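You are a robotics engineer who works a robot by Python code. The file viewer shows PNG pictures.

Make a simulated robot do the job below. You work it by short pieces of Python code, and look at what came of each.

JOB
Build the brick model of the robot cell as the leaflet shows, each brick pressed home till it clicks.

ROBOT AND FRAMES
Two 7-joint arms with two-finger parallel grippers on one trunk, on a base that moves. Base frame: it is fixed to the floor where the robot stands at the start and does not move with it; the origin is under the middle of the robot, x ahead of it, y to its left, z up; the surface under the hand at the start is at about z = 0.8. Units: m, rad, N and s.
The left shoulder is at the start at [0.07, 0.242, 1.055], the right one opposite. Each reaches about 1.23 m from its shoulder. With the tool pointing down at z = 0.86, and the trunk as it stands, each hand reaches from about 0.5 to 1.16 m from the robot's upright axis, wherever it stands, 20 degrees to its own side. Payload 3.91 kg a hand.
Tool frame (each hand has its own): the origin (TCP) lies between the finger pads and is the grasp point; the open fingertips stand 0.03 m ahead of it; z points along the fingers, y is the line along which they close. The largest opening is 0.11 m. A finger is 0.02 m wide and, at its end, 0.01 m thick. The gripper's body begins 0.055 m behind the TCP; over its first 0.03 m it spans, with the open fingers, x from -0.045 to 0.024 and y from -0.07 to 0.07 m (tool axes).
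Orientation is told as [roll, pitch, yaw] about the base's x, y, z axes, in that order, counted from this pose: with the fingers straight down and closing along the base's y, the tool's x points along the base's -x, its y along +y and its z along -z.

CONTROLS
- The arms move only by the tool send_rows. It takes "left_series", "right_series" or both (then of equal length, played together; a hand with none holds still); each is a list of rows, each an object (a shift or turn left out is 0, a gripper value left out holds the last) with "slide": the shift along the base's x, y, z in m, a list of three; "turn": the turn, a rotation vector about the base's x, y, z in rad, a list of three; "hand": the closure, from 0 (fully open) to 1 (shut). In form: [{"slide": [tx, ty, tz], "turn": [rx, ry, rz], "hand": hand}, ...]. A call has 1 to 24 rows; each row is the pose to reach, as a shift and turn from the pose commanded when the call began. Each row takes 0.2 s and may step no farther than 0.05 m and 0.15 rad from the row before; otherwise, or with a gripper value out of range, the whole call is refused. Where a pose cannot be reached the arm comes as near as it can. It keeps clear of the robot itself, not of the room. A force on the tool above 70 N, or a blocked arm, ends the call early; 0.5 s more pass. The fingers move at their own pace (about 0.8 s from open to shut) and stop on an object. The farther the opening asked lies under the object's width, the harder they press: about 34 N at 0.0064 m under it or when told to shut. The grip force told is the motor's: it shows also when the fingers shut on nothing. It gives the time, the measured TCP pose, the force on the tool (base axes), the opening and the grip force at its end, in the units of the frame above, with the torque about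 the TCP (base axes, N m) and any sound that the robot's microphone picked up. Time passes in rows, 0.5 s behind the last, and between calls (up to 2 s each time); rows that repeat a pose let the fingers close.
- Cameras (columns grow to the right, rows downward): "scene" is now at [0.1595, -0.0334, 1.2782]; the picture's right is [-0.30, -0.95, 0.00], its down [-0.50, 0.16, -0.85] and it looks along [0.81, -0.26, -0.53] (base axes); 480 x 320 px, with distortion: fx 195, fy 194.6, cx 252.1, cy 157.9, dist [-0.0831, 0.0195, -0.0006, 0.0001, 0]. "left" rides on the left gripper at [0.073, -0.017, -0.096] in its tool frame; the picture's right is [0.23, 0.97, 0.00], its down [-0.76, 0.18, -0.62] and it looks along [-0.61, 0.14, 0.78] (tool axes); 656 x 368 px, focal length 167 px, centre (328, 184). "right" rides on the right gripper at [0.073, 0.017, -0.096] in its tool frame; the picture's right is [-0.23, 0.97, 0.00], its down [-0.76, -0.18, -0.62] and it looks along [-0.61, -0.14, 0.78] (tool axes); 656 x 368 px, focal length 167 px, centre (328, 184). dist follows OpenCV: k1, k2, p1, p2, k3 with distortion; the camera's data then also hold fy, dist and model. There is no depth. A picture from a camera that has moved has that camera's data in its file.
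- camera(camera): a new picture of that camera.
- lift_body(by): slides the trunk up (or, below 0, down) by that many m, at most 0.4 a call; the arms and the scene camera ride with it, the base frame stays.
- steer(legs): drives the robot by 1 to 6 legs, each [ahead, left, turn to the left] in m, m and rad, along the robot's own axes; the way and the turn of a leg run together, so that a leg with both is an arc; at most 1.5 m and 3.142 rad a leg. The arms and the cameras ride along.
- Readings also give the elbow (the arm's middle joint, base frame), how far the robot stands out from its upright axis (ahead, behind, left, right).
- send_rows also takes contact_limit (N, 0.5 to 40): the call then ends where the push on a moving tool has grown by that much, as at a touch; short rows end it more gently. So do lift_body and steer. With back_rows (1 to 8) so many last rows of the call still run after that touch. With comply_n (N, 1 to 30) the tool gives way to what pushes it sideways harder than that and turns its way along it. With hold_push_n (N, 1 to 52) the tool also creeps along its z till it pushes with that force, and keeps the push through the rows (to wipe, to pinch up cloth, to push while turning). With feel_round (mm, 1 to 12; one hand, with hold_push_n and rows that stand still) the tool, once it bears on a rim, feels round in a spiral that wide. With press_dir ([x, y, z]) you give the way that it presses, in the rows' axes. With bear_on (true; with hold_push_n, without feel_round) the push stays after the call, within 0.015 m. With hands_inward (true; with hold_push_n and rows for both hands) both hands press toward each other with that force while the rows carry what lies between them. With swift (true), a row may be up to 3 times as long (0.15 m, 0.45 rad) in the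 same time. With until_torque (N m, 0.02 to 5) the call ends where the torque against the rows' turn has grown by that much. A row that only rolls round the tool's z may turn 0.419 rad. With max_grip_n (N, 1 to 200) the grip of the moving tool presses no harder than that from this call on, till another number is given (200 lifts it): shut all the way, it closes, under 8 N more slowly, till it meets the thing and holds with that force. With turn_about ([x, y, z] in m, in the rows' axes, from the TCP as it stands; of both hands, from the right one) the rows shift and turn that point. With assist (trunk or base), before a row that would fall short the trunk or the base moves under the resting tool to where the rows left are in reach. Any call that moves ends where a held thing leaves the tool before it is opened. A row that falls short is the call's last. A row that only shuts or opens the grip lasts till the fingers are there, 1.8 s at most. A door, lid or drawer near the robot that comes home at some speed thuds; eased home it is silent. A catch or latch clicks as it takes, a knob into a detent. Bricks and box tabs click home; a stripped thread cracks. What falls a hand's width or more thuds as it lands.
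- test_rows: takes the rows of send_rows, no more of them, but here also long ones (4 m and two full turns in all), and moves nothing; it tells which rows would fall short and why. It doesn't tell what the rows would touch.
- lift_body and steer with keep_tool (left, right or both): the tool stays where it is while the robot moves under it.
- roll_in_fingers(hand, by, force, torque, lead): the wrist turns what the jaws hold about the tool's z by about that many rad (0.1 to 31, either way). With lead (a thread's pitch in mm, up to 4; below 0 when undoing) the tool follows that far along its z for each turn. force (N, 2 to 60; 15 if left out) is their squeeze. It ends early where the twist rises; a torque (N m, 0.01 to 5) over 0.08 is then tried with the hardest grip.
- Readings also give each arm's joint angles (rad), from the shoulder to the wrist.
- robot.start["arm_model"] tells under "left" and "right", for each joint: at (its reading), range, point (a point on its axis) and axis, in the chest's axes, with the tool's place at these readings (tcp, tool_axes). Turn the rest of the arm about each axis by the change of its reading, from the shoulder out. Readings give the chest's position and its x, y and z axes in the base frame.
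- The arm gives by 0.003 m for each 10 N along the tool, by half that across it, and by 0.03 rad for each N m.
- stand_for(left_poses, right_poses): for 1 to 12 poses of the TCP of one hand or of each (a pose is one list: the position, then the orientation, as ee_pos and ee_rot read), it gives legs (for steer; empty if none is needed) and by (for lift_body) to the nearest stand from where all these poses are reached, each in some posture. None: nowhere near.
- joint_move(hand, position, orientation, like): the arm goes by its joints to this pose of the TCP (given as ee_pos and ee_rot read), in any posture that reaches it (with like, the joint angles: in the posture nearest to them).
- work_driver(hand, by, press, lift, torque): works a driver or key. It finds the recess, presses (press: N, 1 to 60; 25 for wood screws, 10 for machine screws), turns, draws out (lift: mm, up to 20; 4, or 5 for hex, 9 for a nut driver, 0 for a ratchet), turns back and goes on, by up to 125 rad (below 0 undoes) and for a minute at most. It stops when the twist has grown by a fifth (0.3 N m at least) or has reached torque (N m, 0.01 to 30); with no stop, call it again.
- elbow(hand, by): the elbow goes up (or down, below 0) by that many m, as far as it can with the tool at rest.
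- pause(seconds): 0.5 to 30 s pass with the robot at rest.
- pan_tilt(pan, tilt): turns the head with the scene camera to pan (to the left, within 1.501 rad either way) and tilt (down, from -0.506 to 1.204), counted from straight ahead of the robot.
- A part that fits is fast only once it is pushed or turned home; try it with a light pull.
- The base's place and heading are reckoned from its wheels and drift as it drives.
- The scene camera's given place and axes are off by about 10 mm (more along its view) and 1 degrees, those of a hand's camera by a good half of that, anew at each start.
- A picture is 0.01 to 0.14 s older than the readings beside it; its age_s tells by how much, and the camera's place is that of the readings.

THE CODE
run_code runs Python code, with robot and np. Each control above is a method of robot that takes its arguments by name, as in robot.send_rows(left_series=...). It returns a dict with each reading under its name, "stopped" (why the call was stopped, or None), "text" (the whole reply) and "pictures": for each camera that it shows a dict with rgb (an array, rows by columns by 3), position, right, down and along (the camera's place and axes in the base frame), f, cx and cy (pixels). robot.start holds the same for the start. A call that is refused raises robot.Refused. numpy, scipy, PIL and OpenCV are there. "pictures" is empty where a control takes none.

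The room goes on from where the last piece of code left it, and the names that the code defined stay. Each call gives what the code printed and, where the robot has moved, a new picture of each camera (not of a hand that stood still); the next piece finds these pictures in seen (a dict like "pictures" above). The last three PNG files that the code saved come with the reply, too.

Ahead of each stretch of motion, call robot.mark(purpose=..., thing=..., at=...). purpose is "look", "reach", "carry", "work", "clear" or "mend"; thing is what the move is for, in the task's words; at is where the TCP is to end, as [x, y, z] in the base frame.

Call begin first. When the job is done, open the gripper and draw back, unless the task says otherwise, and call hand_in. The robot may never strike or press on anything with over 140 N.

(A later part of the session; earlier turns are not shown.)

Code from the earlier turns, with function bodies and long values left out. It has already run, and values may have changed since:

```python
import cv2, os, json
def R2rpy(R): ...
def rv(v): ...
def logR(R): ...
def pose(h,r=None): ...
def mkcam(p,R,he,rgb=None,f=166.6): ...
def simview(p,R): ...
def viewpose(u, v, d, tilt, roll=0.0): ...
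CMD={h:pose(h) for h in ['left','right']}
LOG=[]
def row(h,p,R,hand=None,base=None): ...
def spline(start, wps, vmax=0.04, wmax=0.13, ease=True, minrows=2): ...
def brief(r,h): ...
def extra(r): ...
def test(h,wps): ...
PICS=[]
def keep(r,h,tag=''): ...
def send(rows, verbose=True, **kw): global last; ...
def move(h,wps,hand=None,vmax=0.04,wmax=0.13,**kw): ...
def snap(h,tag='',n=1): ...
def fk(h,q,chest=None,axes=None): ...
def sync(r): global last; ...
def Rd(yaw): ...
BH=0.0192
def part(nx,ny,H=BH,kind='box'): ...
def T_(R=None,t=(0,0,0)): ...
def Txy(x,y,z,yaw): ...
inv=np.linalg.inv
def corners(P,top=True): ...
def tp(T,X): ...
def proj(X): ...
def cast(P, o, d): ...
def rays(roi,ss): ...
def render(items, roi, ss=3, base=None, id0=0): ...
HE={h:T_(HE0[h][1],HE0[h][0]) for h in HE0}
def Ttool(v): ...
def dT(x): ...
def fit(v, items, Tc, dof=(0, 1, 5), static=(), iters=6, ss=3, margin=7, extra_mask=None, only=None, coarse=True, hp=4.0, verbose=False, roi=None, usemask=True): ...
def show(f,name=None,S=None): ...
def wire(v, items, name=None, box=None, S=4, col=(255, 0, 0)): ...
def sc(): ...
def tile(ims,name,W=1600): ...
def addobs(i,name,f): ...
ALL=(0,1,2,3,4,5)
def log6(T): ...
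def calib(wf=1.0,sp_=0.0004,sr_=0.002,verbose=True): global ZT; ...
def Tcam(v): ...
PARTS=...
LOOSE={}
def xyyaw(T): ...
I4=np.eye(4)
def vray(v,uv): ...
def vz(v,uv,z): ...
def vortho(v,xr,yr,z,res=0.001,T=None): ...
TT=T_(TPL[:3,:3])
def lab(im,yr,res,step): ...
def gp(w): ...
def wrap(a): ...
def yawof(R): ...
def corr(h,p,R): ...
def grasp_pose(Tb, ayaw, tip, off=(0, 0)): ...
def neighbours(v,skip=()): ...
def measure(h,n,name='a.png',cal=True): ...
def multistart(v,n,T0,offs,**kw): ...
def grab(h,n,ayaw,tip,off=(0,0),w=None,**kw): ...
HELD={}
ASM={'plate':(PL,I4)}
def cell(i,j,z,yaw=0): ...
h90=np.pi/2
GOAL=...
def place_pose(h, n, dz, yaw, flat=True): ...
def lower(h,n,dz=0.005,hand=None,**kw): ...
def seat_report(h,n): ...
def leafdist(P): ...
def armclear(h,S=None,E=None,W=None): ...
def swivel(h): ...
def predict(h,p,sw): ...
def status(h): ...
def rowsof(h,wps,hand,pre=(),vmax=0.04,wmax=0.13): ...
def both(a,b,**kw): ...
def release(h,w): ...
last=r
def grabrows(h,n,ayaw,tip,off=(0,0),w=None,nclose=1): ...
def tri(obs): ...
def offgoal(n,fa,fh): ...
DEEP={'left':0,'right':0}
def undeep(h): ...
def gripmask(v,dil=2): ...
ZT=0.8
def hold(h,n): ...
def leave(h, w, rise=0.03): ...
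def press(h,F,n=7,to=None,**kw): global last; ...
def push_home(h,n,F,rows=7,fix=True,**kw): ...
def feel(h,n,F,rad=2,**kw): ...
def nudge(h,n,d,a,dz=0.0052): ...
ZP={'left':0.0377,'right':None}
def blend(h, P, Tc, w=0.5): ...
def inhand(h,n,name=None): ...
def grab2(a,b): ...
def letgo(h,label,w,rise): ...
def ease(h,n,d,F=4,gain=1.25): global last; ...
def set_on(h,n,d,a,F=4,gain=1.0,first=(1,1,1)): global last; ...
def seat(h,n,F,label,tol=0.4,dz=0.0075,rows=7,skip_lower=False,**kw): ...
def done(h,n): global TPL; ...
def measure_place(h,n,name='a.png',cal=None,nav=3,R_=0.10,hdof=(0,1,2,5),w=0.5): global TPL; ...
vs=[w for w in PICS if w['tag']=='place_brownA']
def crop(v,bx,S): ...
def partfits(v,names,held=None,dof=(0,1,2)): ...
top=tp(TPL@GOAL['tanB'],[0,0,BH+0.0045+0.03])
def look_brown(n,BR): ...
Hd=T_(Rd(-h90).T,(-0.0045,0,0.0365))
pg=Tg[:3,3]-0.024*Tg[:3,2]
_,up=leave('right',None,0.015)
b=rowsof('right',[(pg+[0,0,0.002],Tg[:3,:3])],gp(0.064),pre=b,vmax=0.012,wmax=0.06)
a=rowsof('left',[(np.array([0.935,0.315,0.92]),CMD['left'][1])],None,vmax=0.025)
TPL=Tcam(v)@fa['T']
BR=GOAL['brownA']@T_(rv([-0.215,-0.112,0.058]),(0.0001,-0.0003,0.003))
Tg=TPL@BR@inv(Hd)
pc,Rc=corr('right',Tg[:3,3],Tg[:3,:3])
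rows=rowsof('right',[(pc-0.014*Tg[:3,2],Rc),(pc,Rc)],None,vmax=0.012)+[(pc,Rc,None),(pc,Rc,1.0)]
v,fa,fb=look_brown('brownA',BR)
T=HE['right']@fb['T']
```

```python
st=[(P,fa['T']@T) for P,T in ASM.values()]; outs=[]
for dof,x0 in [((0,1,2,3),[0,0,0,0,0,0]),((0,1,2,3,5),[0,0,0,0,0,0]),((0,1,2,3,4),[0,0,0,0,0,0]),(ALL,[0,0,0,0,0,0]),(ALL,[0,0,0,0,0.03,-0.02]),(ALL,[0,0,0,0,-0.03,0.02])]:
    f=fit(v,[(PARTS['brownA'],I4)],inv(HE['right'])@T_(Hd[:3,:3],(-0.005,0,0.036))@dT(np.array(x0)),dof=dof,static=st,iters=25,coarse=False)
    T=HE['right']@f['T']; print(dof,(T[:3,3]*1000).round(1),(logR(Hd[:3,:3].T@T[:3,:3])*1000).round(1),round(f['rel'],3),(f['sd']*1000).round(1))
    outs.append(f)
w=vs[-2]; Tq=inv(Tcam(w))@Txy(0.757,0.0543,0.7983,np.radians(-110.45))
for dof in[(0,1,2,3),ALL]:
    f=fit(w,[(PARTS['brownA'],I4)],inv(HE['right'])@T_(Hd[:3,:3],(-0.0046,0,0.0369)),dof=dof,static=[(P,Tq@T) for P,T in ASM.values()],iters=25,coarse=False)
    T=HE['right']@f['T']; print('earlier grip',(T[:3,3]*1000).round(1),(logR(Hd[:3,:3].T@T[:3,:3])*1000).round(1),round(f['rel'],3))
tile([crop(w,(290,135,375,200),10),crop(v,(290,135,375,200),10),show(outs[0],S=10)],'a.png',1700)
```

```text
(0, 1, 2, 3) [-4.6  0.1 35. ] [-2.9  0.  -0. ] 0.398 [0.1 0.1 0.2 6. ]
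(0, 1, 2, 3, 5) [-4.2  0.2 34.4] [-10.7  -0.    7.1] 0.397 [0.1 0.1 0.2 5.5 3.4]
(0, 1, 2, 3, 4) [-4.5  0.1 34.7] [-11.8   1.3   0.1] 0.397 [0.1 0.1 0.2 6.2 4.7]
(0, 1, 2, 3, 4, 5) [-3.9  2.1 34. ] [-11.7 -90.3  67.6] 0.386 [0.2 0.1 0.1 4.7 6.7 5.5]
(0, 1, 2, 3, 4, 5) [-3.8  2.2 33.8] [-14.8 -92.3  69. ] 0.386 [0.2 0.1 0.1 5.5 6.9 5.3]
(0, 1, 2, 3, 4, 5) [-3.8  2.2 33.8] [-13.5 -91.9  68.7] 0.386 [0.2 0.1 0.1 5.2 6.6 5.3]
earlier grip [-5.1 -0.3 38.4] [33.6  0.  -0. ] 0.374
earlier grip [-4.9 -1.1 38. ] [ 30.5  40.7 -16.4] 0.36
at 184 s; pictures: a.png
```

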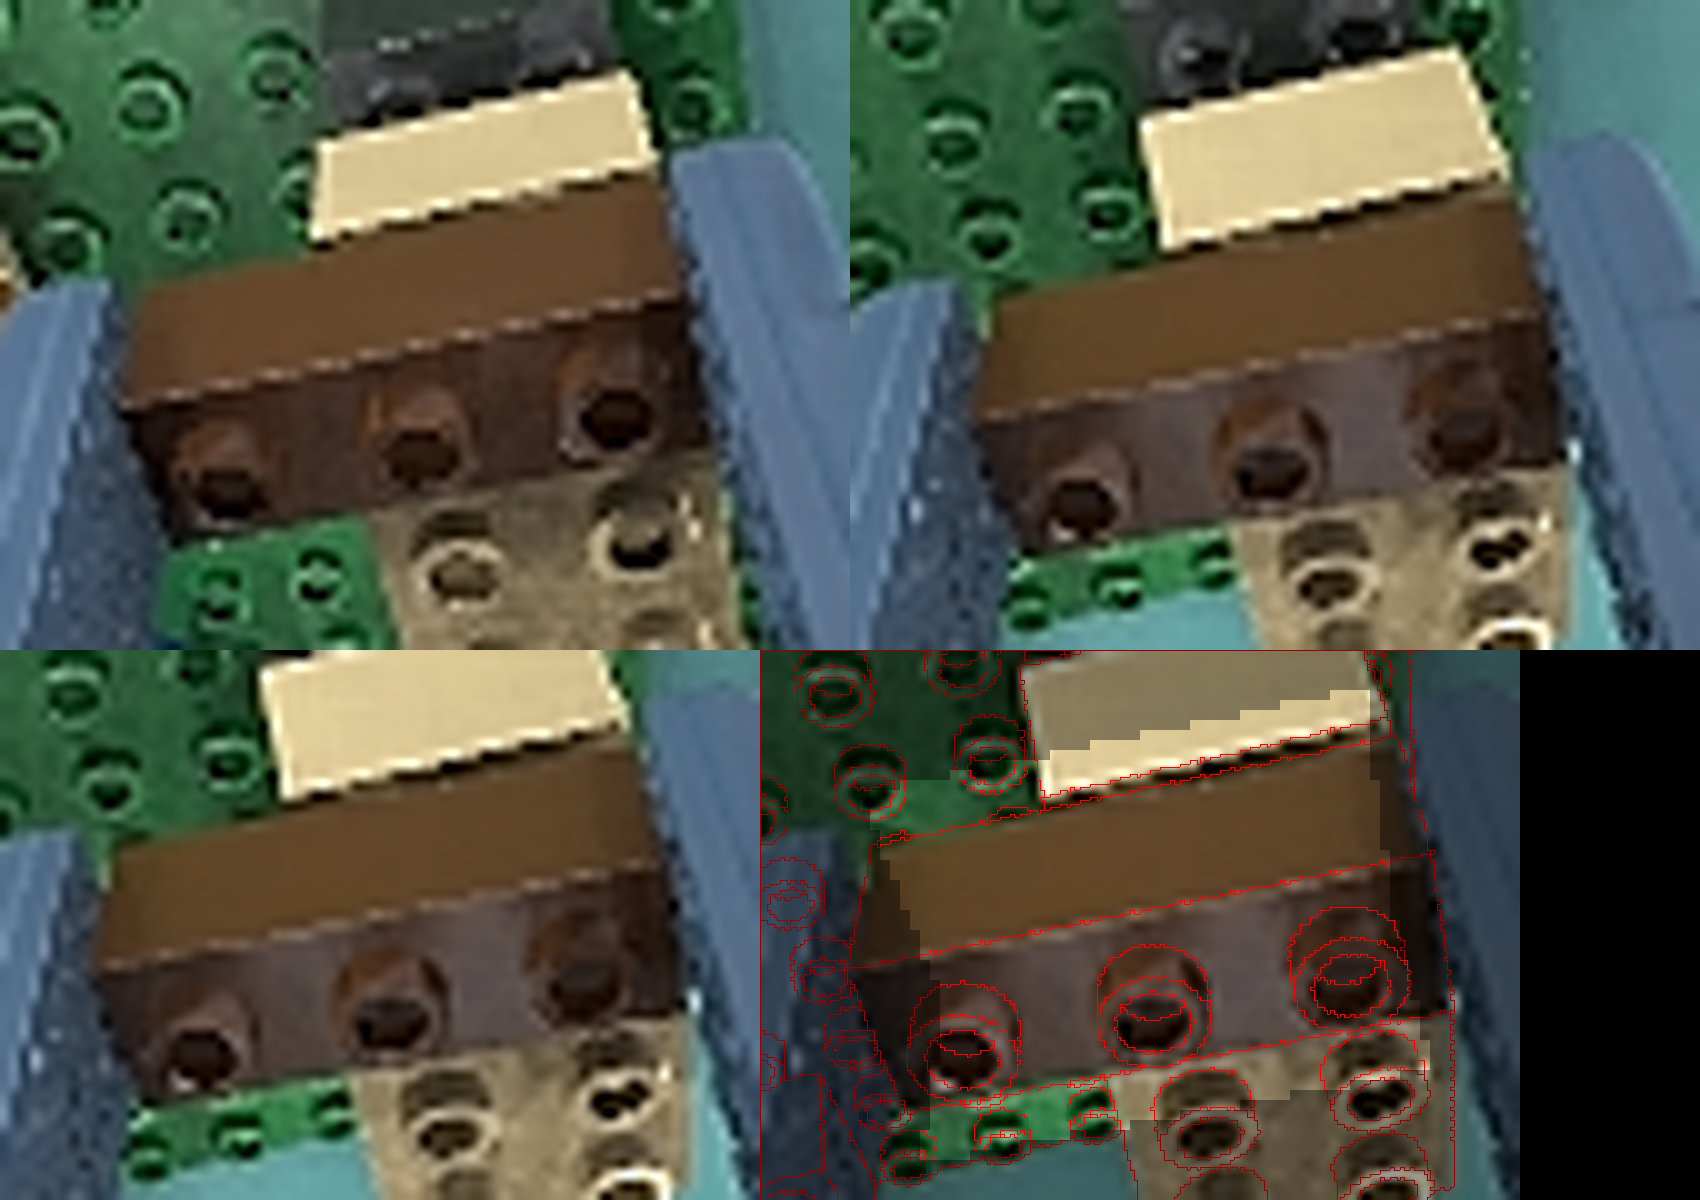

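```python
TPL=Tcam(v)@fa['T']
print('in tool if on its stud:',(tp(HE['right']@fa['T']@GOAL['brownA'],[0,0,0.003])*1000).round(1))
Rh=Hd[:3,:3]@rv([-0.022,-0.01,0.008])
f=fit(v,[(PARTS['brownA'],I4)],inv(HE['right'])@T_(Rh,(-0.0045,0.0002,0.0352)),dof=(0,1,2),static=st,iters=15,coarse=False)
HELD['right']=HE['right']@f['T']; print((HELD['right'][:3,3]*1000).round(1),f['rel'])
ZP['right']=0.5*(HELD['right'][2,3]+tp(HE['right']@fa['T']@GOAL['brownA'],[0,0,0.003])[2])
HELD['right']=HE['right']@blend('right',PARTS['brownA'],f['T'],1.0)
p,R=place_pose('right','brownA',0.007,-1.92); pc,Rc=corr('right',p-0.001*TPL[:3,0],R)
# pivot about the brick's bottom
p0,Ra=CMD['right']; b0=p0+Ra@HELD['right'][:3,3]; b1=pc+Rc@HELD['right'][:3,3]; rows=[]
for s,u in[(0.1,0.6),(0.4,1),(0.75,1),(1,1)]:
    Rs=rv(s*logR(Rc@Ra.T))@Ra; rows.append((b0+u*(b1-b0)-Rs@HELD['right'][:3,3],Rs,None))
r=send({'right':rows})
v,fa,fh=measure_place('right','brownA',w=0.8)
st=[(P,fa['T']@T) for P,T in ASM.values()]
for dof in[(0,1,2,3),ALL]:
    f=fit(v,[(PARTS['brownA'],I4)],fh['T'],dof=dof,static=st,iters=25,coarse=False)
    T=HE['right']@f['T']; print(dof,(T[:3,3]*1000).round(1),(logR(Hd[:3,:3].T@T[:3,:3])*1000).round(1),round(f['rel'],3))
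tile([crop(vs[-2],(290,135,375,200),10),crop(v,(290,135,375,200),10)],'b.png',1700)
```

```text
in tool if on its stud: [-4.9 -0.1 36.2]
[-4.5  0.4 34.6] 0.3978809246726508
right t=184.8 pos=[0.7913, 0.0734, 0.9054] rot=[-0.01, 0.03, -1.93] F=[-0.3, 0.6, -0.6] T=[0.04, 0.04, -0.01] open=0.0469 grip=33.5 stop=None
  >> right joints allow a turn about the tool's z of: [3.316, -3.316]
plate [0.7588 0.0547 0.799 ] yaw -110.48 tilt mrad [ 1.5 -2.6] rel 0.53 | held raw [-6.4 -0.1 36.4] used [-5.8  0.  35.6] rel 0.43
  part vs goal (goal axes) mm [-0.64  0.24  6.68] yaw deg -0.90 tilt deg [-0.14 -0.35]
(0, 1, 2, 3) [-7.3 -0.5 38.8] [ 20.4 -10.5 -13.8] 0.403
(0, 1, 2, 3, 4, 5) [-6.3 -0.1 37.5] [ 26.  -16.2  -0.5] 0.402
at 185 s; pictures: scene, right, a.png, b.png
```

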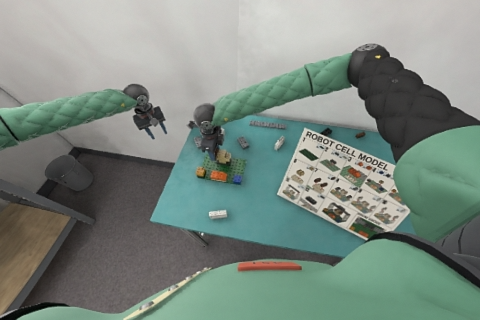

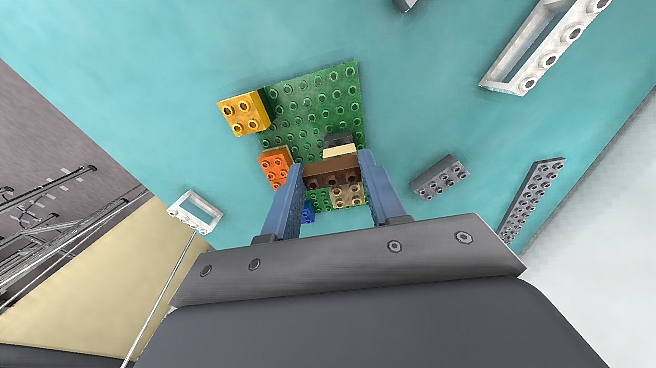

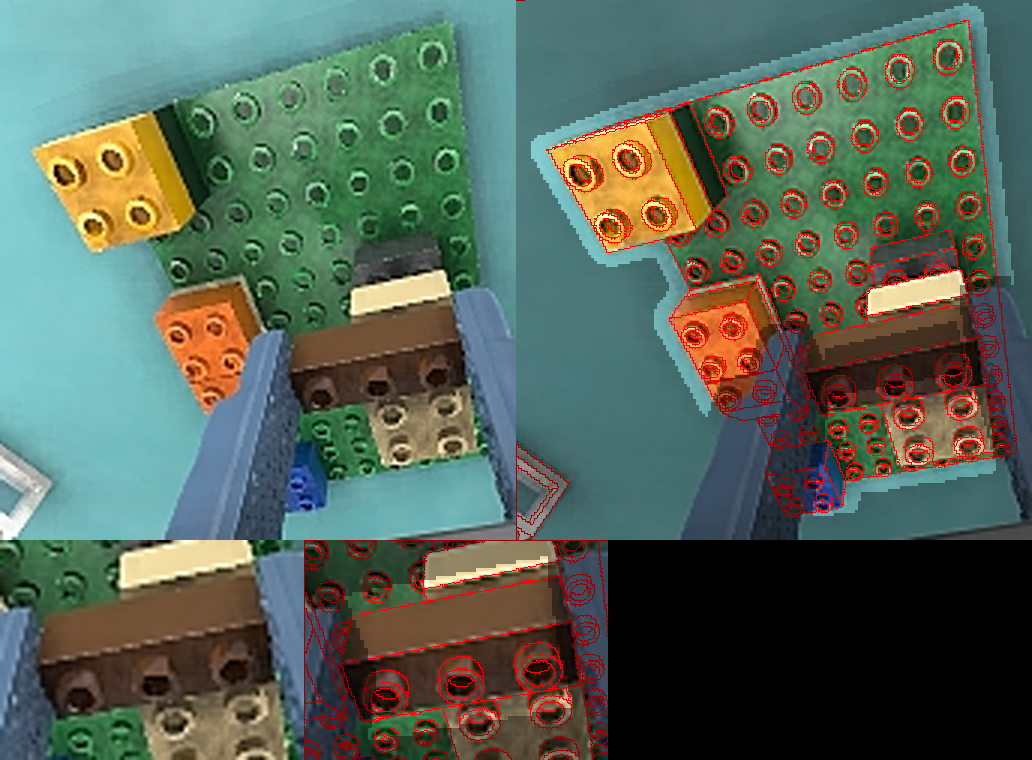

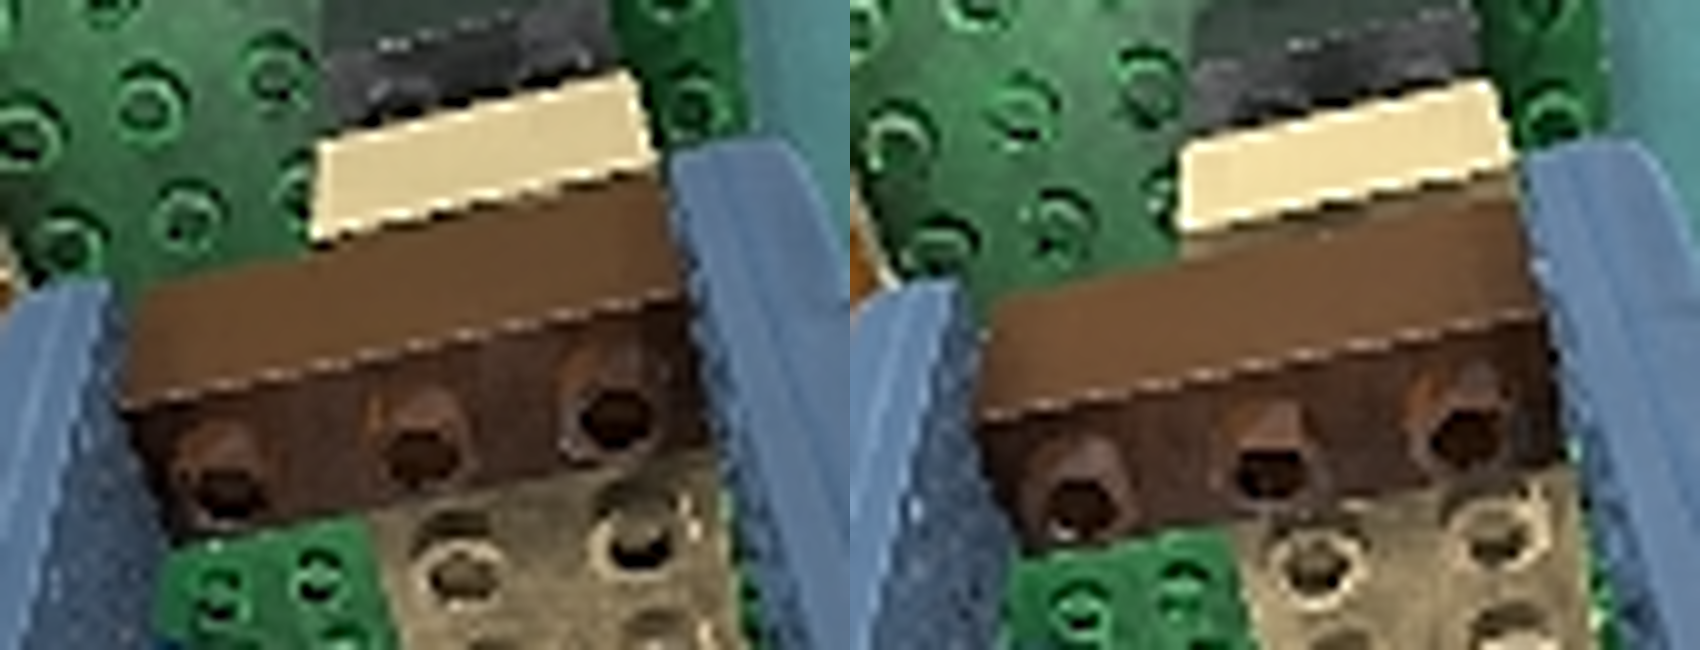

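```python
Rh=Hd[:3,:3]@rv([-0.008,-0.012,0.0]); ZP['right']=0.0358
f=fit(v,[(PARTS['brownA'],I4)],inv(HE['right'])@T_(Rh,(-0.0058,0.0001,0.036)),dof=(0,1,2),static=st,iters=15,coarse=False)
HELD['right']=HE['right']@blend('right',PARTS['brownA'],f['T'],0.8); print((HELD['right'][:3,3]*1000).round(1))
p,R=place_pose('right','brownA',0.003,-1.92); pc,Rc=corr('right',p,R); p0,Ra=CMD['right']; pn=np.r_[pc[:2],p0[2]]
print((pn-p0)*1000,logR(Rc@Ra.T))
def push_rows(h,poses,F,**kw):
    global last
    r=robot.send_rows(**{h+'_series':[row(h,p,R) for p,R in poses]},hold_push_n=F,**kw); last=r; LOG.append(r['text'])
    CMD[h]=(np.r_[poses[-1][0][:2],pose(h,r)[0][2]],poses[-1][1]); DEEP[h]=0.0004*F
    print(brief(r,h),[l for l in r['text'].split('\n') if 'heard' in l]); return r
def cop(h):
    F=np.array(last[h+'_force']); T=np.array(last[h+'_torque']); p,R=pose(h); b=R@HELD[h][:3,3]; Tb=T-np.cross(b,F)
    x=np.array([-Tb[1],Tb[0],0])/max(F[2],1); A=TPL[:3,:3]; print('  centre of push from the brick centre (i,j) mm',((A.T@x)[:2]*1000).round(1),'force (i,j,z)',(A.T@F).round(1))
r=push_rows('right',[(pn,Rc)]*4,5); cop('right')
v,fa,fh=measure_place('right','brownA',w=0.8,hdof=(0,1,2),name=None)
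```

```text
[-6.1 -0.1 36.4]
[1.06566371 0.43982979 0.        ] [-0.01723859  0.01110299  0.00191139]
right t=185.9 pos=[0.7919, 0.0743, 0.9015] rot=[-0.017, 0.008, -1.93] F=[0.0, -0.4, 4.5] T=[-0.03, -0.04, 0.01] open=0.0469 grip=34.3 stop=None []
  centre of push from the brick centre (i,j) mm [-5.7 10.2] force (i,j,z) [0.4 0.1 4.5]
plate [0.7586 0.0562 0.7998] yaw -110.44 tilt mrad [ 3.1 -1.6] rel 0.52 | held raw [-6.4 -0.1 37. ] used [-5.7  0.  36. ] rel 0.39
  part vs goal (goal axes) mm [ 0.04 -0.85  1.7 ] yaw deg -0.14 tilt deg [0.09 0.02]
at 186 s; pictures: scene, right
```

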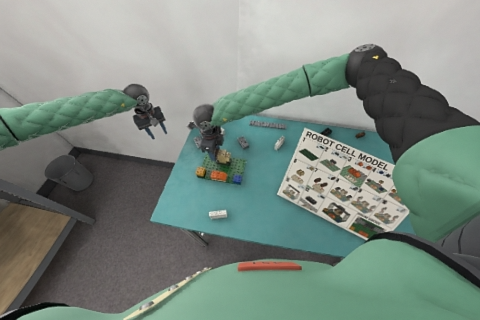

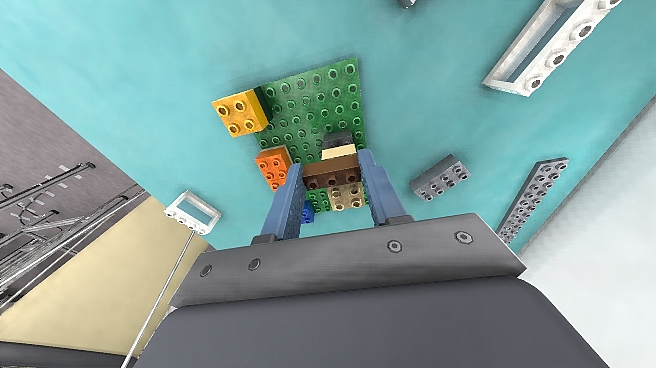

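```python
ZP['right']=0.0348; HELD['right']=HE['right']@blend('right',PARTS['brownA'],fh['T'],1.0)
r=push_rows('right',[CMD['right']]*6,13); cop('right')
v,fa,fh=measure_place('right','brownA',w=1.0,hdof=(0,1,2),name=None)
```

```text
right t=187.3 pos=[0.7915, 0.0746, 0.8981] rot=[-0.01, 0.005, -1.931] F=[-3.1, -0.8, 13.2] T=[-0.22, -0.16, -0.01] open=0.0469 grip=33.7 stop=None ['heard: click']
  centre of push from the brick centre (i,j) mm [ 1.9 24.2] force (i,j,z) [ 1.8 -2.7 13.2]
plate [0.7584 0.0563 0.7988] yaw -110.47 tilt mrad [ 4.  -2.7] rel 0.51 | held raw [-5.   0.2 34.8] used [-4.9  0.2 34.8] rel 0.39
  part vs goal (goal axes) mm [0.15 0.01 0.52] yaw deg -0.16 tilt deg [-0.38  0.24]
at 187 s; pictures: scene
```

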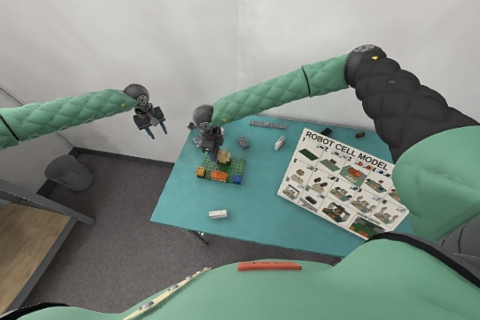

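```python
done('right','brownA')
outs=[]
for tag in['pick_cream','pick_blue']:
    w=[x for x in PICS if x['tag']==tag][0]
    f=multistart(w,'brownB',Txy(0.822,-0.652,ZT,np.radians(105)),[(a,b,c_) for a in(-0.003,0.003) for b in(-0.003,0.003) for c_ in(0,)])
    T=Tcam(w)@f['T']; print(tag,xyyaw(T)[:2].round(4),np.degrees(xyyaw(T)[2]).round(1),round(f['rel'],2)); outs.append(show(f,S=5))
    if tag=='pick_cream': LOOSE['brownB']=T
tile(outs,'a.png')
def enh(v,bx,S=3):
    g=cv2.GaussianBlur(v['rgb'].astype(np.float32).mean(2),(0,0),0.8); d=g-cv2.GaussianBlur(g,(0,0),12)
    im=np.clip(128+d*22,0,255).astype(np.uint8)[bx[1]:bx[3],bx[0]:bx[2]]; im=cv2.resize(im,None,fx=S,fy=S,interpolation=cv2.INTER_CUBIC); return np.dstack([im]*3)
print([(i,x['tag']) for i,x in enumerate(PICS) if x['h']=='left'][:10])
tile([enh(PICS[2],(430,110,530,270)),enh(PICS[5],(450,60,550,270)),enh(PICS[8],(270,170,370,235),6)],'b.png')
```

```text
pick_cream [ 0.8203 -0.6558] 99.4 0.38
pick_blue [ 0.8199 -0.6558] 99.5 0.4
[(0, 'start'), (2, 'leaf1'), (3, 'leaf2'), (5, 'high'), (7, 'plate1'), (8, 'pick_dgray'), (9, 'pick_dgray'), (10, 'pick_dgray'), (11, 'pick_dgray'), (12, 'held')]
at 187 s; pictures: a.png, b.png
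```

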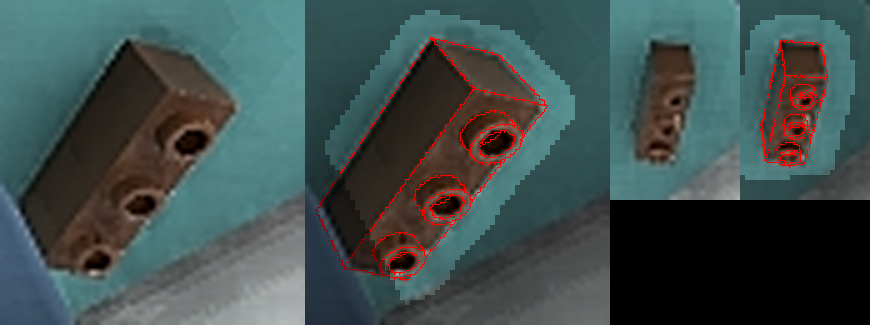

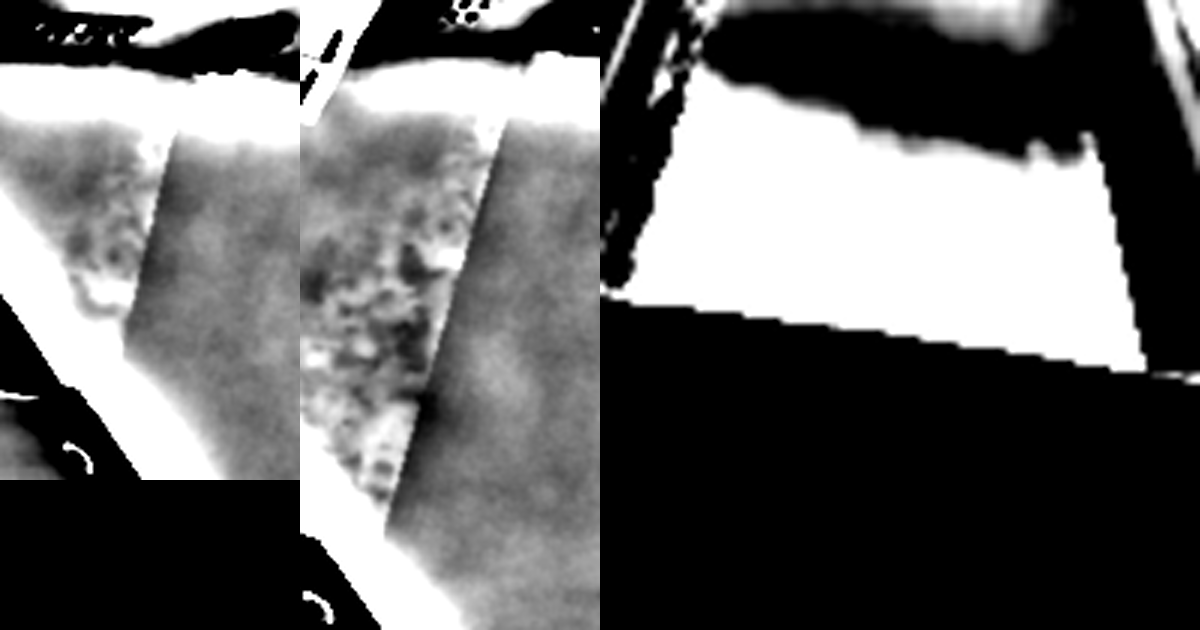

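```python
# table edge from close pictures
def edgepts(v,xs):
    out=[]
    for x in xs:
        ns=np.arange(1.0,1.09,0.0003); Pw=tp(TT,np.c_[np.full_like(ns,x),ns,np.full_like(ns,ZT)]); uv=proj(tp(inv(Tcam(v)),Pw))
        if uv[:,0].min()<2 or uv[:,0].max()>653 or uv[:,1].min()<2 or uv[:,1].max()>365: continue
        if gripmask(v)[uv[:,1].astype(int),uv[:,0].astype(int)].any(): continue
        c_=cv2.remap(v['rgb'].astype(np.float32),uv[None,:,0].astype(np.float32),uv[None,:,1].astype(np.float32),cv2.INTER_LINEAR)[0]
        s=(c_[:,1]-c_[:,0])/c_.sum(1); k=np.flatnonzero(s>0.5*np.percentile(s,80)); 
        if len(k) and 1.03<ns[k[-1]]<1.07: out.append((x,ns[k[-1]]))
    return out
E=[]
for tag in['pick_cream','pick_blue','pick_tanB','way','pick_brownA']:
    E+=edgepts([x for x in PICS if x['tag']==tag][0],np.arange(-0.5,0.45,0.02))
E+=edgepts(PICS[8],np.arange(-0.5,0.45,0.02)); E=np.array(E); ce=np.polyfit(E[:,0],E[:,1],1); k=np.abs(np.polyval(ce,E[:,0])-E[:,1])<0.003; ce=np.polyfit(E[k,0],E[k,1],1); print(ce,k.sum(),len(k))
TW=TT@Txy(0,ce[1],0,np.arctan(ce[0]))   # frame on the table's far edge
ims=[]
cand=[('leaf1',PICS[2]),('high',PICS[5]),('dg',PICS[8]),('dg2',PICS[10])]+[(t,[x for x in PICS if x['tag']==t][0]) for t in['way','place_cream','place_tanB','pick_gold','place_brownA']]
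for t,w in cand:
    X,Z=np.meshgrid(np.arange(-0.40,-0.18,0.001),np.arange(1.0,0.80,-0.001))
    uv=proj(tp(inv(Tcam(w))@TW,np.stack([X,np.full_like(X,0.015),Z],-1))).astype(np.float32)
    g=cv2.remap(w['rgb'].astype(np.float32).mean(2),uv[...,0],uv[...,1],cv2.INTER_LINEAR); gx=cv2.Sobel(cv2.GaussianBlur(g,(0,0),1.5),cv2.CV_32F,1,0)
    im=np.dstack([np.clip(128+gx*25,0,255).astype(np.uint8)]*3).copy(); o=tp(inv(TW),Tcam(w)[:3,3]); cv2.putText(im,'%s %.2f %.2f'%(t,o[0],o[1]),(2,12),0,0.4,(255,0,0),1)
    for x in range(0,220,20): cv2.line(im,(x,190),(x,199),(255,0,0),1)
    ims.append(cv2.resize(im,None,fx=1.5,fy=1.5))
tile(ims,'a.png',1700)
for n in['brownB','black4','beam','winD']: print(n,tp(inv(TW),LOOSE[n][:3,3]).round(4))
```

```text
[-0.02108559  1.04830258] 58 58
brownB [ 0.345  -0.0487  0.8   ]
black4 [ 0.1654 -0.0711  0.8   ]
beam [-0.1319 -0.0589  0.8   ]
winD [-0.4619 -0.0684  0.8   ]
at 187 s; pictures: a.png
```

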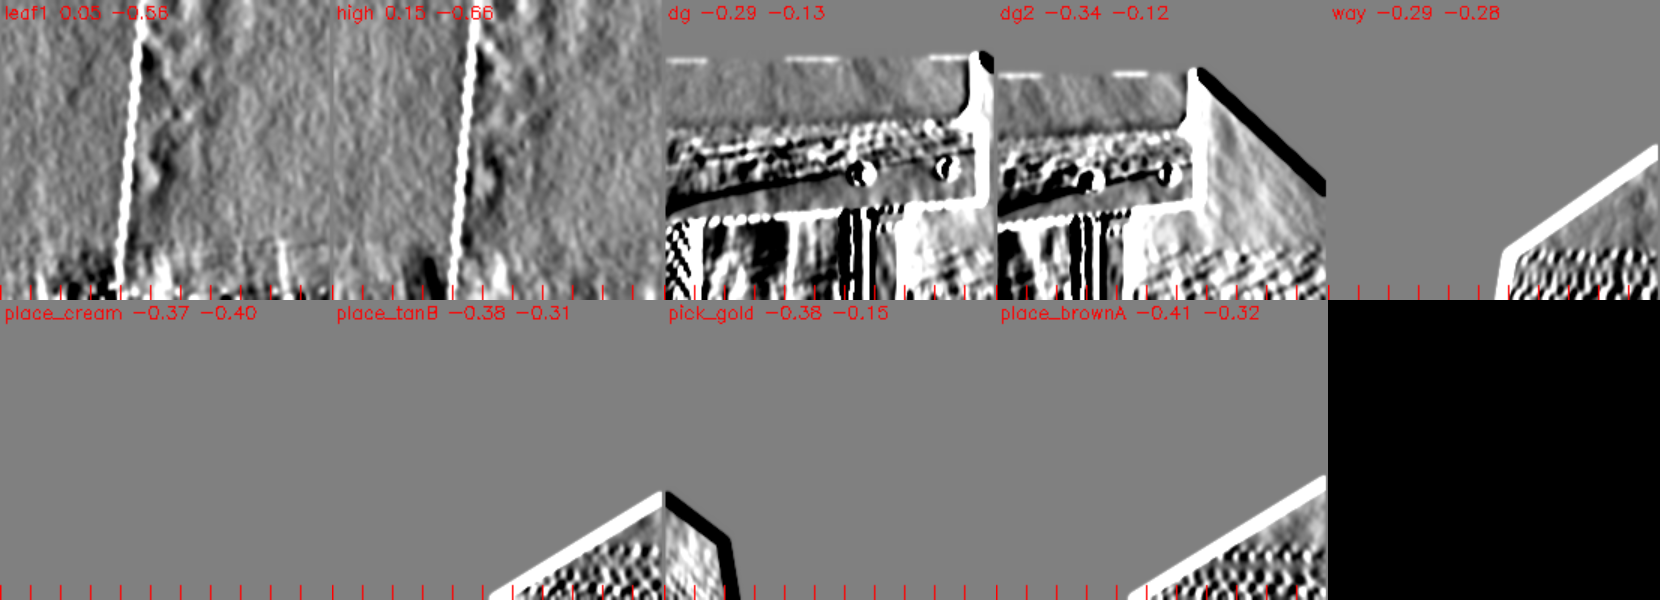

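```python
def grasp_pose(Tb,ayaw,tip,off=(0,0),lean=0.0):
    R=Rd(xyyaw(Tb)[2]+ayaw)@rv([0,-lean,0])
    return tp(Tb,[off[0],off[1],tip])-0.03*R[:,2],R
GAP=0.012
def wallclear(p,R,w=0.06):
    B=np.array([[x,y,z] for x in(-0.045,0.024) for y in(-0.061,0.061) for z in(-0.055,-0.115)]+[[x,y,z] for x in(0.06,0.106) for y in(-0.04,0.04) for z in(-0.08,-0.125)]+[[x,s*(w/2+0.02),-0.052] for x in(-0.014,0.014) for s in(-1,1)])
    Y=tp(inv(TW),p+B@R.T)[:,1]; ball=tp(inv(TW),p-0.19*R[:,2])[1]+0.055
    return round(GAP-max(Y.max(),ball),4)
LEAN=np.radians(11)
pr,Rr=grasp_pose(LOOSE['brownB'],-h90,0.007,(0,0.0037),LEAN); print(pr,R2rpy(Rr),wallclear(pr,Rr),wallclear(*grasp_pose(LOOSE['brownB'],-h90,0.007,(0,0.0037),0)),wallclear(np.array([1.069,0.0146,0.8387]),Rd(-0.198),0.05))
Hb=inv(T_(Rr,pr))@LOOSE['brownB']
Tg=TPL@GOAL['brownB']@Txy(0,0,0,np.pi)@inv(Hb); print(Tg[:3,3],R2rpy(Tg[:3,:3]))
Ln_=rv([0,-LEAN,0])
way=[(np.array([0.80,0.02,0.95]),Rd(-1.7)),(np.array([0.865,-0.27,0.975]),Rd(-0.8)),(np.array([0.82,-0.52,0.975]),Rd(-0.15)@Ln_),(pr+[-0.015,0.006,0.04],Rr),(pr,Rr)]
back=[(np.array([0.82,-0.52,0.975]),Rd(0.3)@Ln_),(np.array([0.865,-0.27,0.975]),Rd(0.7)@Ln_),(np.array([0.80,-0.05,0.96]),Rd(1.1)@Ln_),(Tg[:3,3],Tg[:3,:3])]
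print(test('right',way+back)); print([wallclear(*x) for x in way+back])
```

```text
[ 0.81099117 -0.6573828   0.83644882] [-1.38777878e-17 -1.91986218e-01  1.63820729e-01] 0.0091 -0.0056 0.0105
[0.76916673 0.01662535 0.90044882] [ 2.22044605e-16 -1.91986218e-01  1.21350453e+00]
every row is in reach
[np.float64(0.2492), np.float64(0.0889), np.float64(0.0633), np.float64(0.0253), np.float64(0.0091), np.float64(0.045), np.float64(0.0858), np.float64(0.2299), np.float64(0.2854)]
at 187 s; pictures: scene
```

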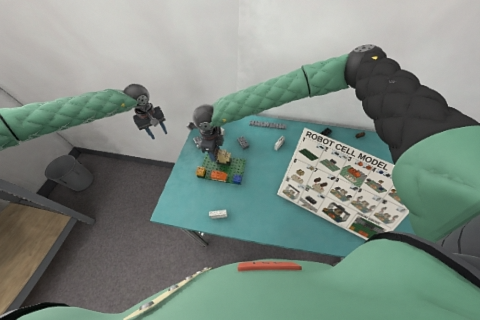

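```python
def heard(k=2): print('heard:',[l for t in LOG[-k:] for l in t.split('\n') if 'heard' in l])
up=letgo('right','brown 1x3 brick',0.06,0.03)
robot.mark(purpose='reach',thing='second brown 1x3 brick',at=pr.tolist())
r=move('right',[(up[0],Rd(-1.93))]+way[:3]+[(pr+[-0.015,0.006,0.05],Rr)],gp(0.062)); status('right'); heard(4)
v,f,f6=measure('right','brownB',name='b.png')
print(wallclear(*pose('right')),edgepts(v,np.arange(0.2,0.45,0.04)),np.polyval(ce,[0.2,0.4]))
```

```text
right t=194.2 pos=[0.7941, -0.6497, 0.8863] rot=[0.008, -0.199, 0.16] F=[-0.6, 0.5, -0.1] T=[-0.02, -0.02, -0.01] open=0.0619 grip=0.1 stop=None
  >> right joints allow a turn about the tool's z of: [5.934, 0.0]
   right q [1.511, 1.412, -2.086, 1.677, -1.681, 0.798, -2.988] elbow [0.3409, -0.7393, 1.3506] swivel 24 leaflet clearance 0.161
heard: ['heard: click']
brownB at [ 0.8194 -0.6546  0.8   ] yaw 99.1 moved [-0.8  1.3] -0.2 rel 0.36 | free z [ 0.8208 -0.6546  0.7983] 99.2 rel 0.33
0.0278 [(np.float64(0.32000000000000006), np.float64(1.0407999999999955)), (np.float64(0.44000000000000006), np.float64(1.0389999999999957))] [1.04408546 1.03986835]
at 194 s; pictures: scene, right, b.png
```

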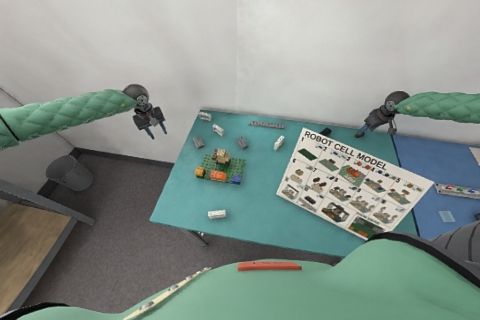

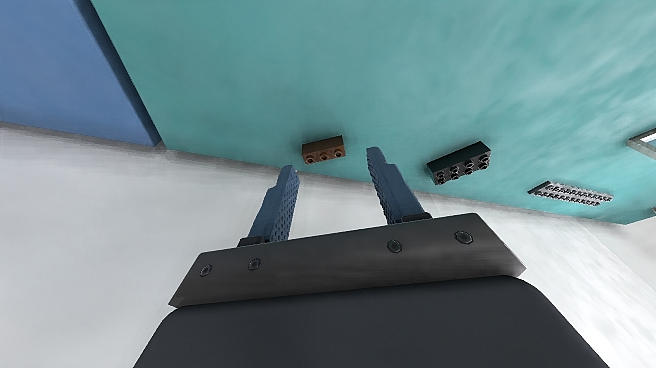

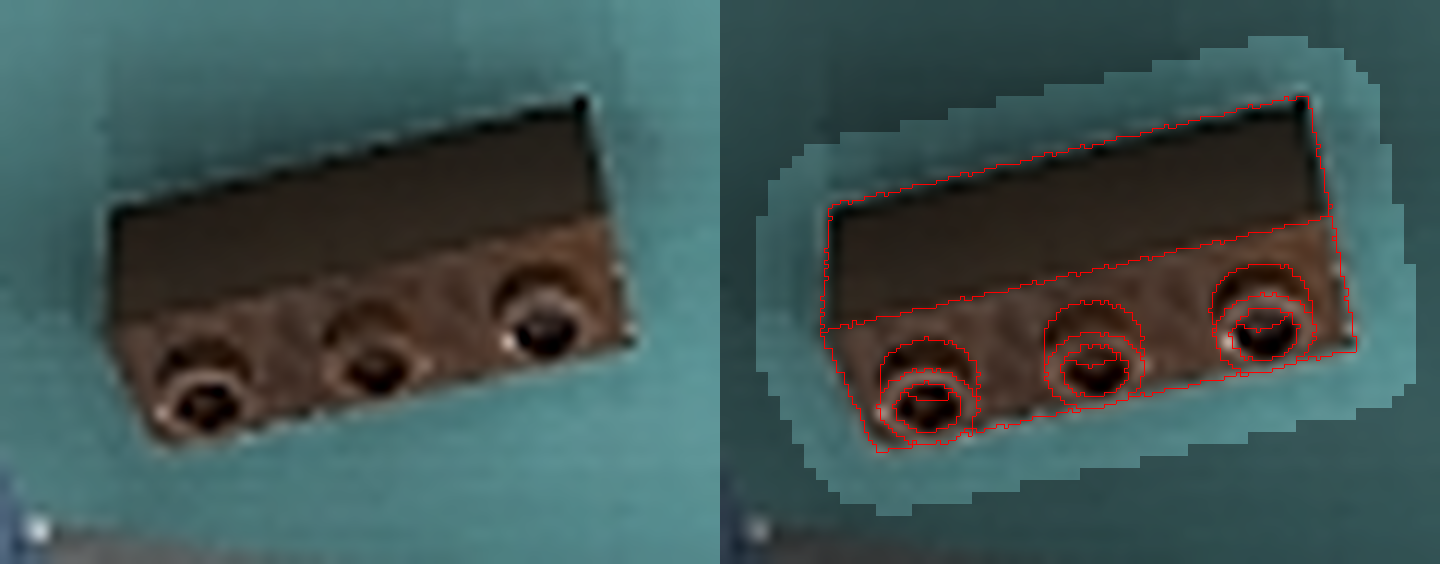

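```python
LOOSE['brownB']=Txy(0.8201,-0.6546,ZT-0.0008,np.radians(99.15))
pr,Rr=grasp_pose(LOOSE['brownB'],-h90,0.007,(0,0.0037),LEAN); pc,Rc=corr('right',pr,Rr)
r=send({'right':rowsof('right',[(pc+[-0.002,0.0007,0.022],Rc),(pc,Rc)],None,vmax=0.02)},contact_limit=4); status('right')
assert not r['stopped']
def inhand(h,n,name=None):
    v=snap(h,'held_'+n,3); T0=inv(Tcam(v))@LOOSE[n]
    fs=[fit(v,[(PARTS[n],I4)],T0,dof=(0,1,2,5),static=neighbours(v,[n]),iters=10,coarse=c) for c in(False,True)]
    f=fs[0] if fs[0]['rel']<fs[1]['rel']+0.01 else fs[1]
    Tw=Tcam(v)@f['T']; d=tp(Tw,[0,0,PARTS[n]['H']])-Tcam(v)[:3,3]; q=Tw[:3,3]+d/d[2]*(ZT-(0.0008 if h=='right' else 0)-Tw[2,3])
    ZP[h]=tp(inv(Ttool(v)),q)[2]; T=HE[h]@f['T']; a=np.arctan2(T[1,0],T[0,0]); a=(a+np.pi/4)%(np.pi/2)-np.pi/4
    HELD[h]=HE[h]@blend(h,PARTS[n],f['T'])
    print(n,'in hand mm',(T[:3,3]*1000).round(1),'z by reading %.1f'%(ZP[h]*1000),'yaw deg %.2f'%np.degrees(a),'rel %.2f'%f['rel'])
    assert last[h+'_grasp_force']>25 and last[h+'_opening']>0.012
    if name: show(f,name)
    del LOOSE[n]; return f
r=send({'right':[(*CMD['right'],1.0)]})
inhand('right','brownB','a.png'); print(HELD['right'].round(4))
```

```text
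right t=196.9 pos=[0.8124, -0.6549, 0.8367] rot=[-0.004, -0.188, 0.164] F=[-0.5, 0.5, 0.3] T=[0.03, -0.02, 0.0] open=0.0619 grip=0.1 stop=None
  >> right joints allow a turn about the tool's z of: [5.934, 0.0]
   right q [1.574, 1.304, -2.278, 1.576, -1.621, 0.675, -2.993] elbow [0.3929, -0.7277, 1.3535] swivel 32 leaflet clearance 0.165
right t=197.9 pos=[0.8125, -0.6547, 0.8367] rot=[-0.002, -0.188, 0.164] F=[0.2, -0.1, 0.3] T=[-0.01, 0.01, 0.04] open=0.0463 grip=33.8 stop=None
  >> right joints allow a turn about the tool's z of: [5.934, 0.0]
brownB in hand mm [-2.4 -0.  38.5] z by reading 38.7 yaw deg -0.32 rel 0.39
[[ 0.0056  0.9824 -0.1869 -0.0025]
 [ 1.     -0.0061 -0.002  -0.    ]
 [-0.0031 -0.1869 -0.9824  0.0386]
 [ 0.      0.      0.      1.    ]]
at 198 s; pictures: scene, right, a.png
```

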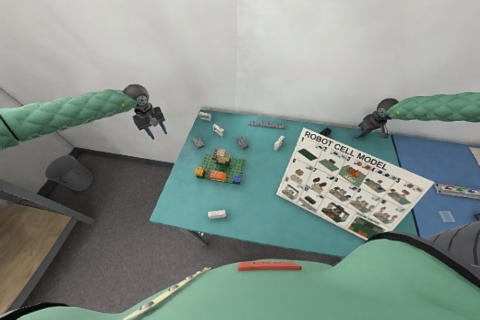

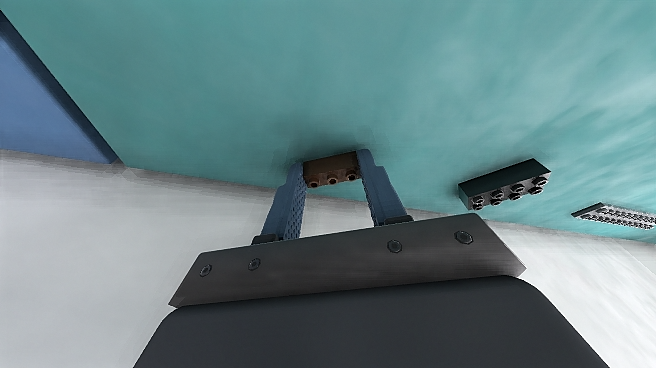

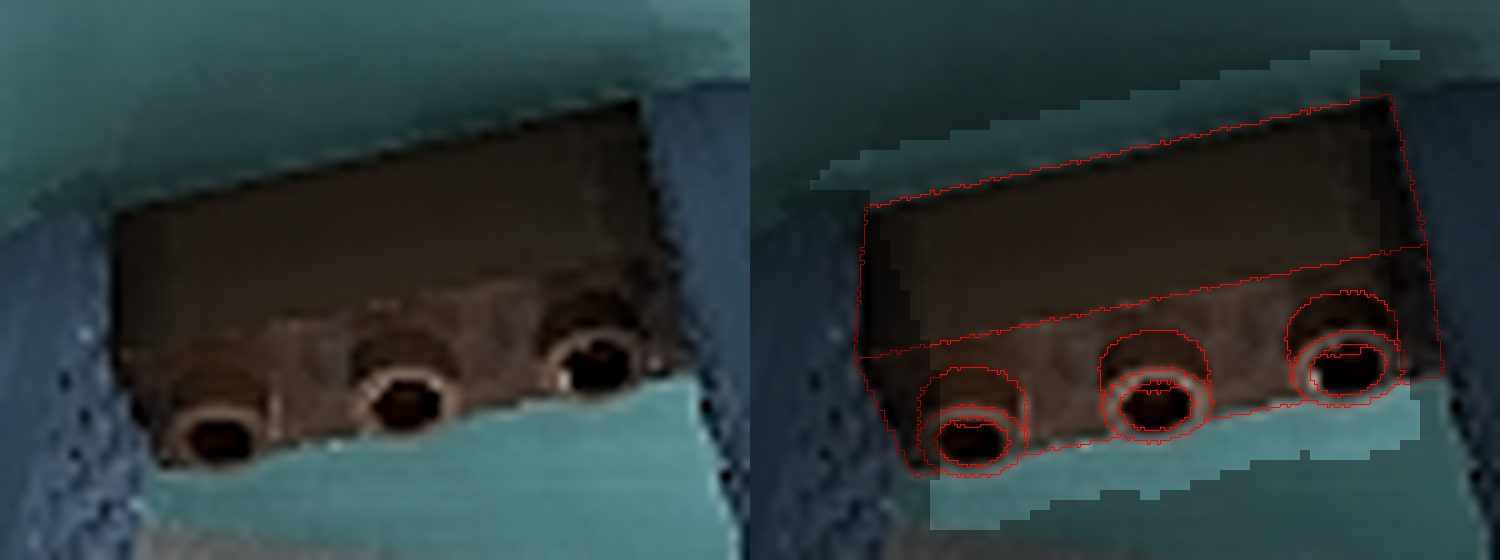

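```python
HB=np.array([[x,y,z] for x in(-0.045,-0.01,0.024) for y in np.linspace(-0.061,0.061,5) for z in(-0.055,-0.085,-0.115)]+[[x,y,z] for x in(0.06,0.085,0.106) for y in(-0.04,0,0.04) for z in(-0.08,-0.10,-0.125)]+[[x,y,z] for x in(-0.01,0.01) for y in(-0.045,0.045) for z in(0.04,0,-0.03)])
def pathclear(rows):
    l=min(min(leafdist(p+HB@R.T).min(),leafdist(p-0.19*R[:,2])-0.055) for p,R,_ in rows); w=[wallclear(p,R) for p,R,_ in rows]
    print('rows',len(rows),'leaflet %.3f'%l,'wall %.3f'%min(w)); return l,min(w)
p,R=place_pose('right','brownB',0.013,1.21); ei=TPL[:3,0].copy(); pg=p-[0,0,0.013]; p=p+0.006*ei; p0,Ra=CMD['right']
wps=[(p0+[-0.015,0.008,0.055],Ra),(np.array([0.825,-0.50,0.965]),Rd(0.22)@Ln_),(np.array([0.895,-0.27,0.975]),Rd(0.6)@Ln_),(np.array([0.875,-0.11,0.97]),Rd(0.92)@Ln_),(p+[0.02,-0.012,0.035],Rd(1.17)@Ln_),(p,R)]
rows=rowsof('right',wps,None); l,w_=pathclear(rows); assert l>0.04 and w_>0.005
robot.mark(purpose='carry',thing='second brown 1x3 brick',at=pg.tolist())
r=send({'right':rows}); status('right')
v,fa,fh=measure_place('right','brownB',w=0.7)
```

```text
rows 22 leaflet 0.058 wall 0.014
right t=203.5 pos=[0.7644, 0.0131, 0.9154] rot=[0.006, -0.188, 1.205] F=[-1.0, 1.1, -1.0] T=[0.0, 0.01, -0.02] open=0.0463 grip=34.0 stop=None
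  >> right joints allow a turn about the tool's z of: [6.283, -0.349]
   right q [1.531, 0.55, -2.077, 2.023, -1.937, 0.939, -2.752] elbow [0.6979, -0.4665, 1.3348] swivel 17 leaflet clearance 0.087
plate [0.7592 0.0577 0.7993] yaw -110.45 tilt mrad [-0.8 -0.4] rel 0.49 | held raw [-2.4 -0.1 38.3] used [-2.6 -0.1 38.6] rel 0.35
  part vs goal (goal axes) mm [-3.48 -6.17 14.7 ] yaw deg -0.23 tilt deg [0.49 0.03]
at 203 s; pictures: scene, right, a.png
```

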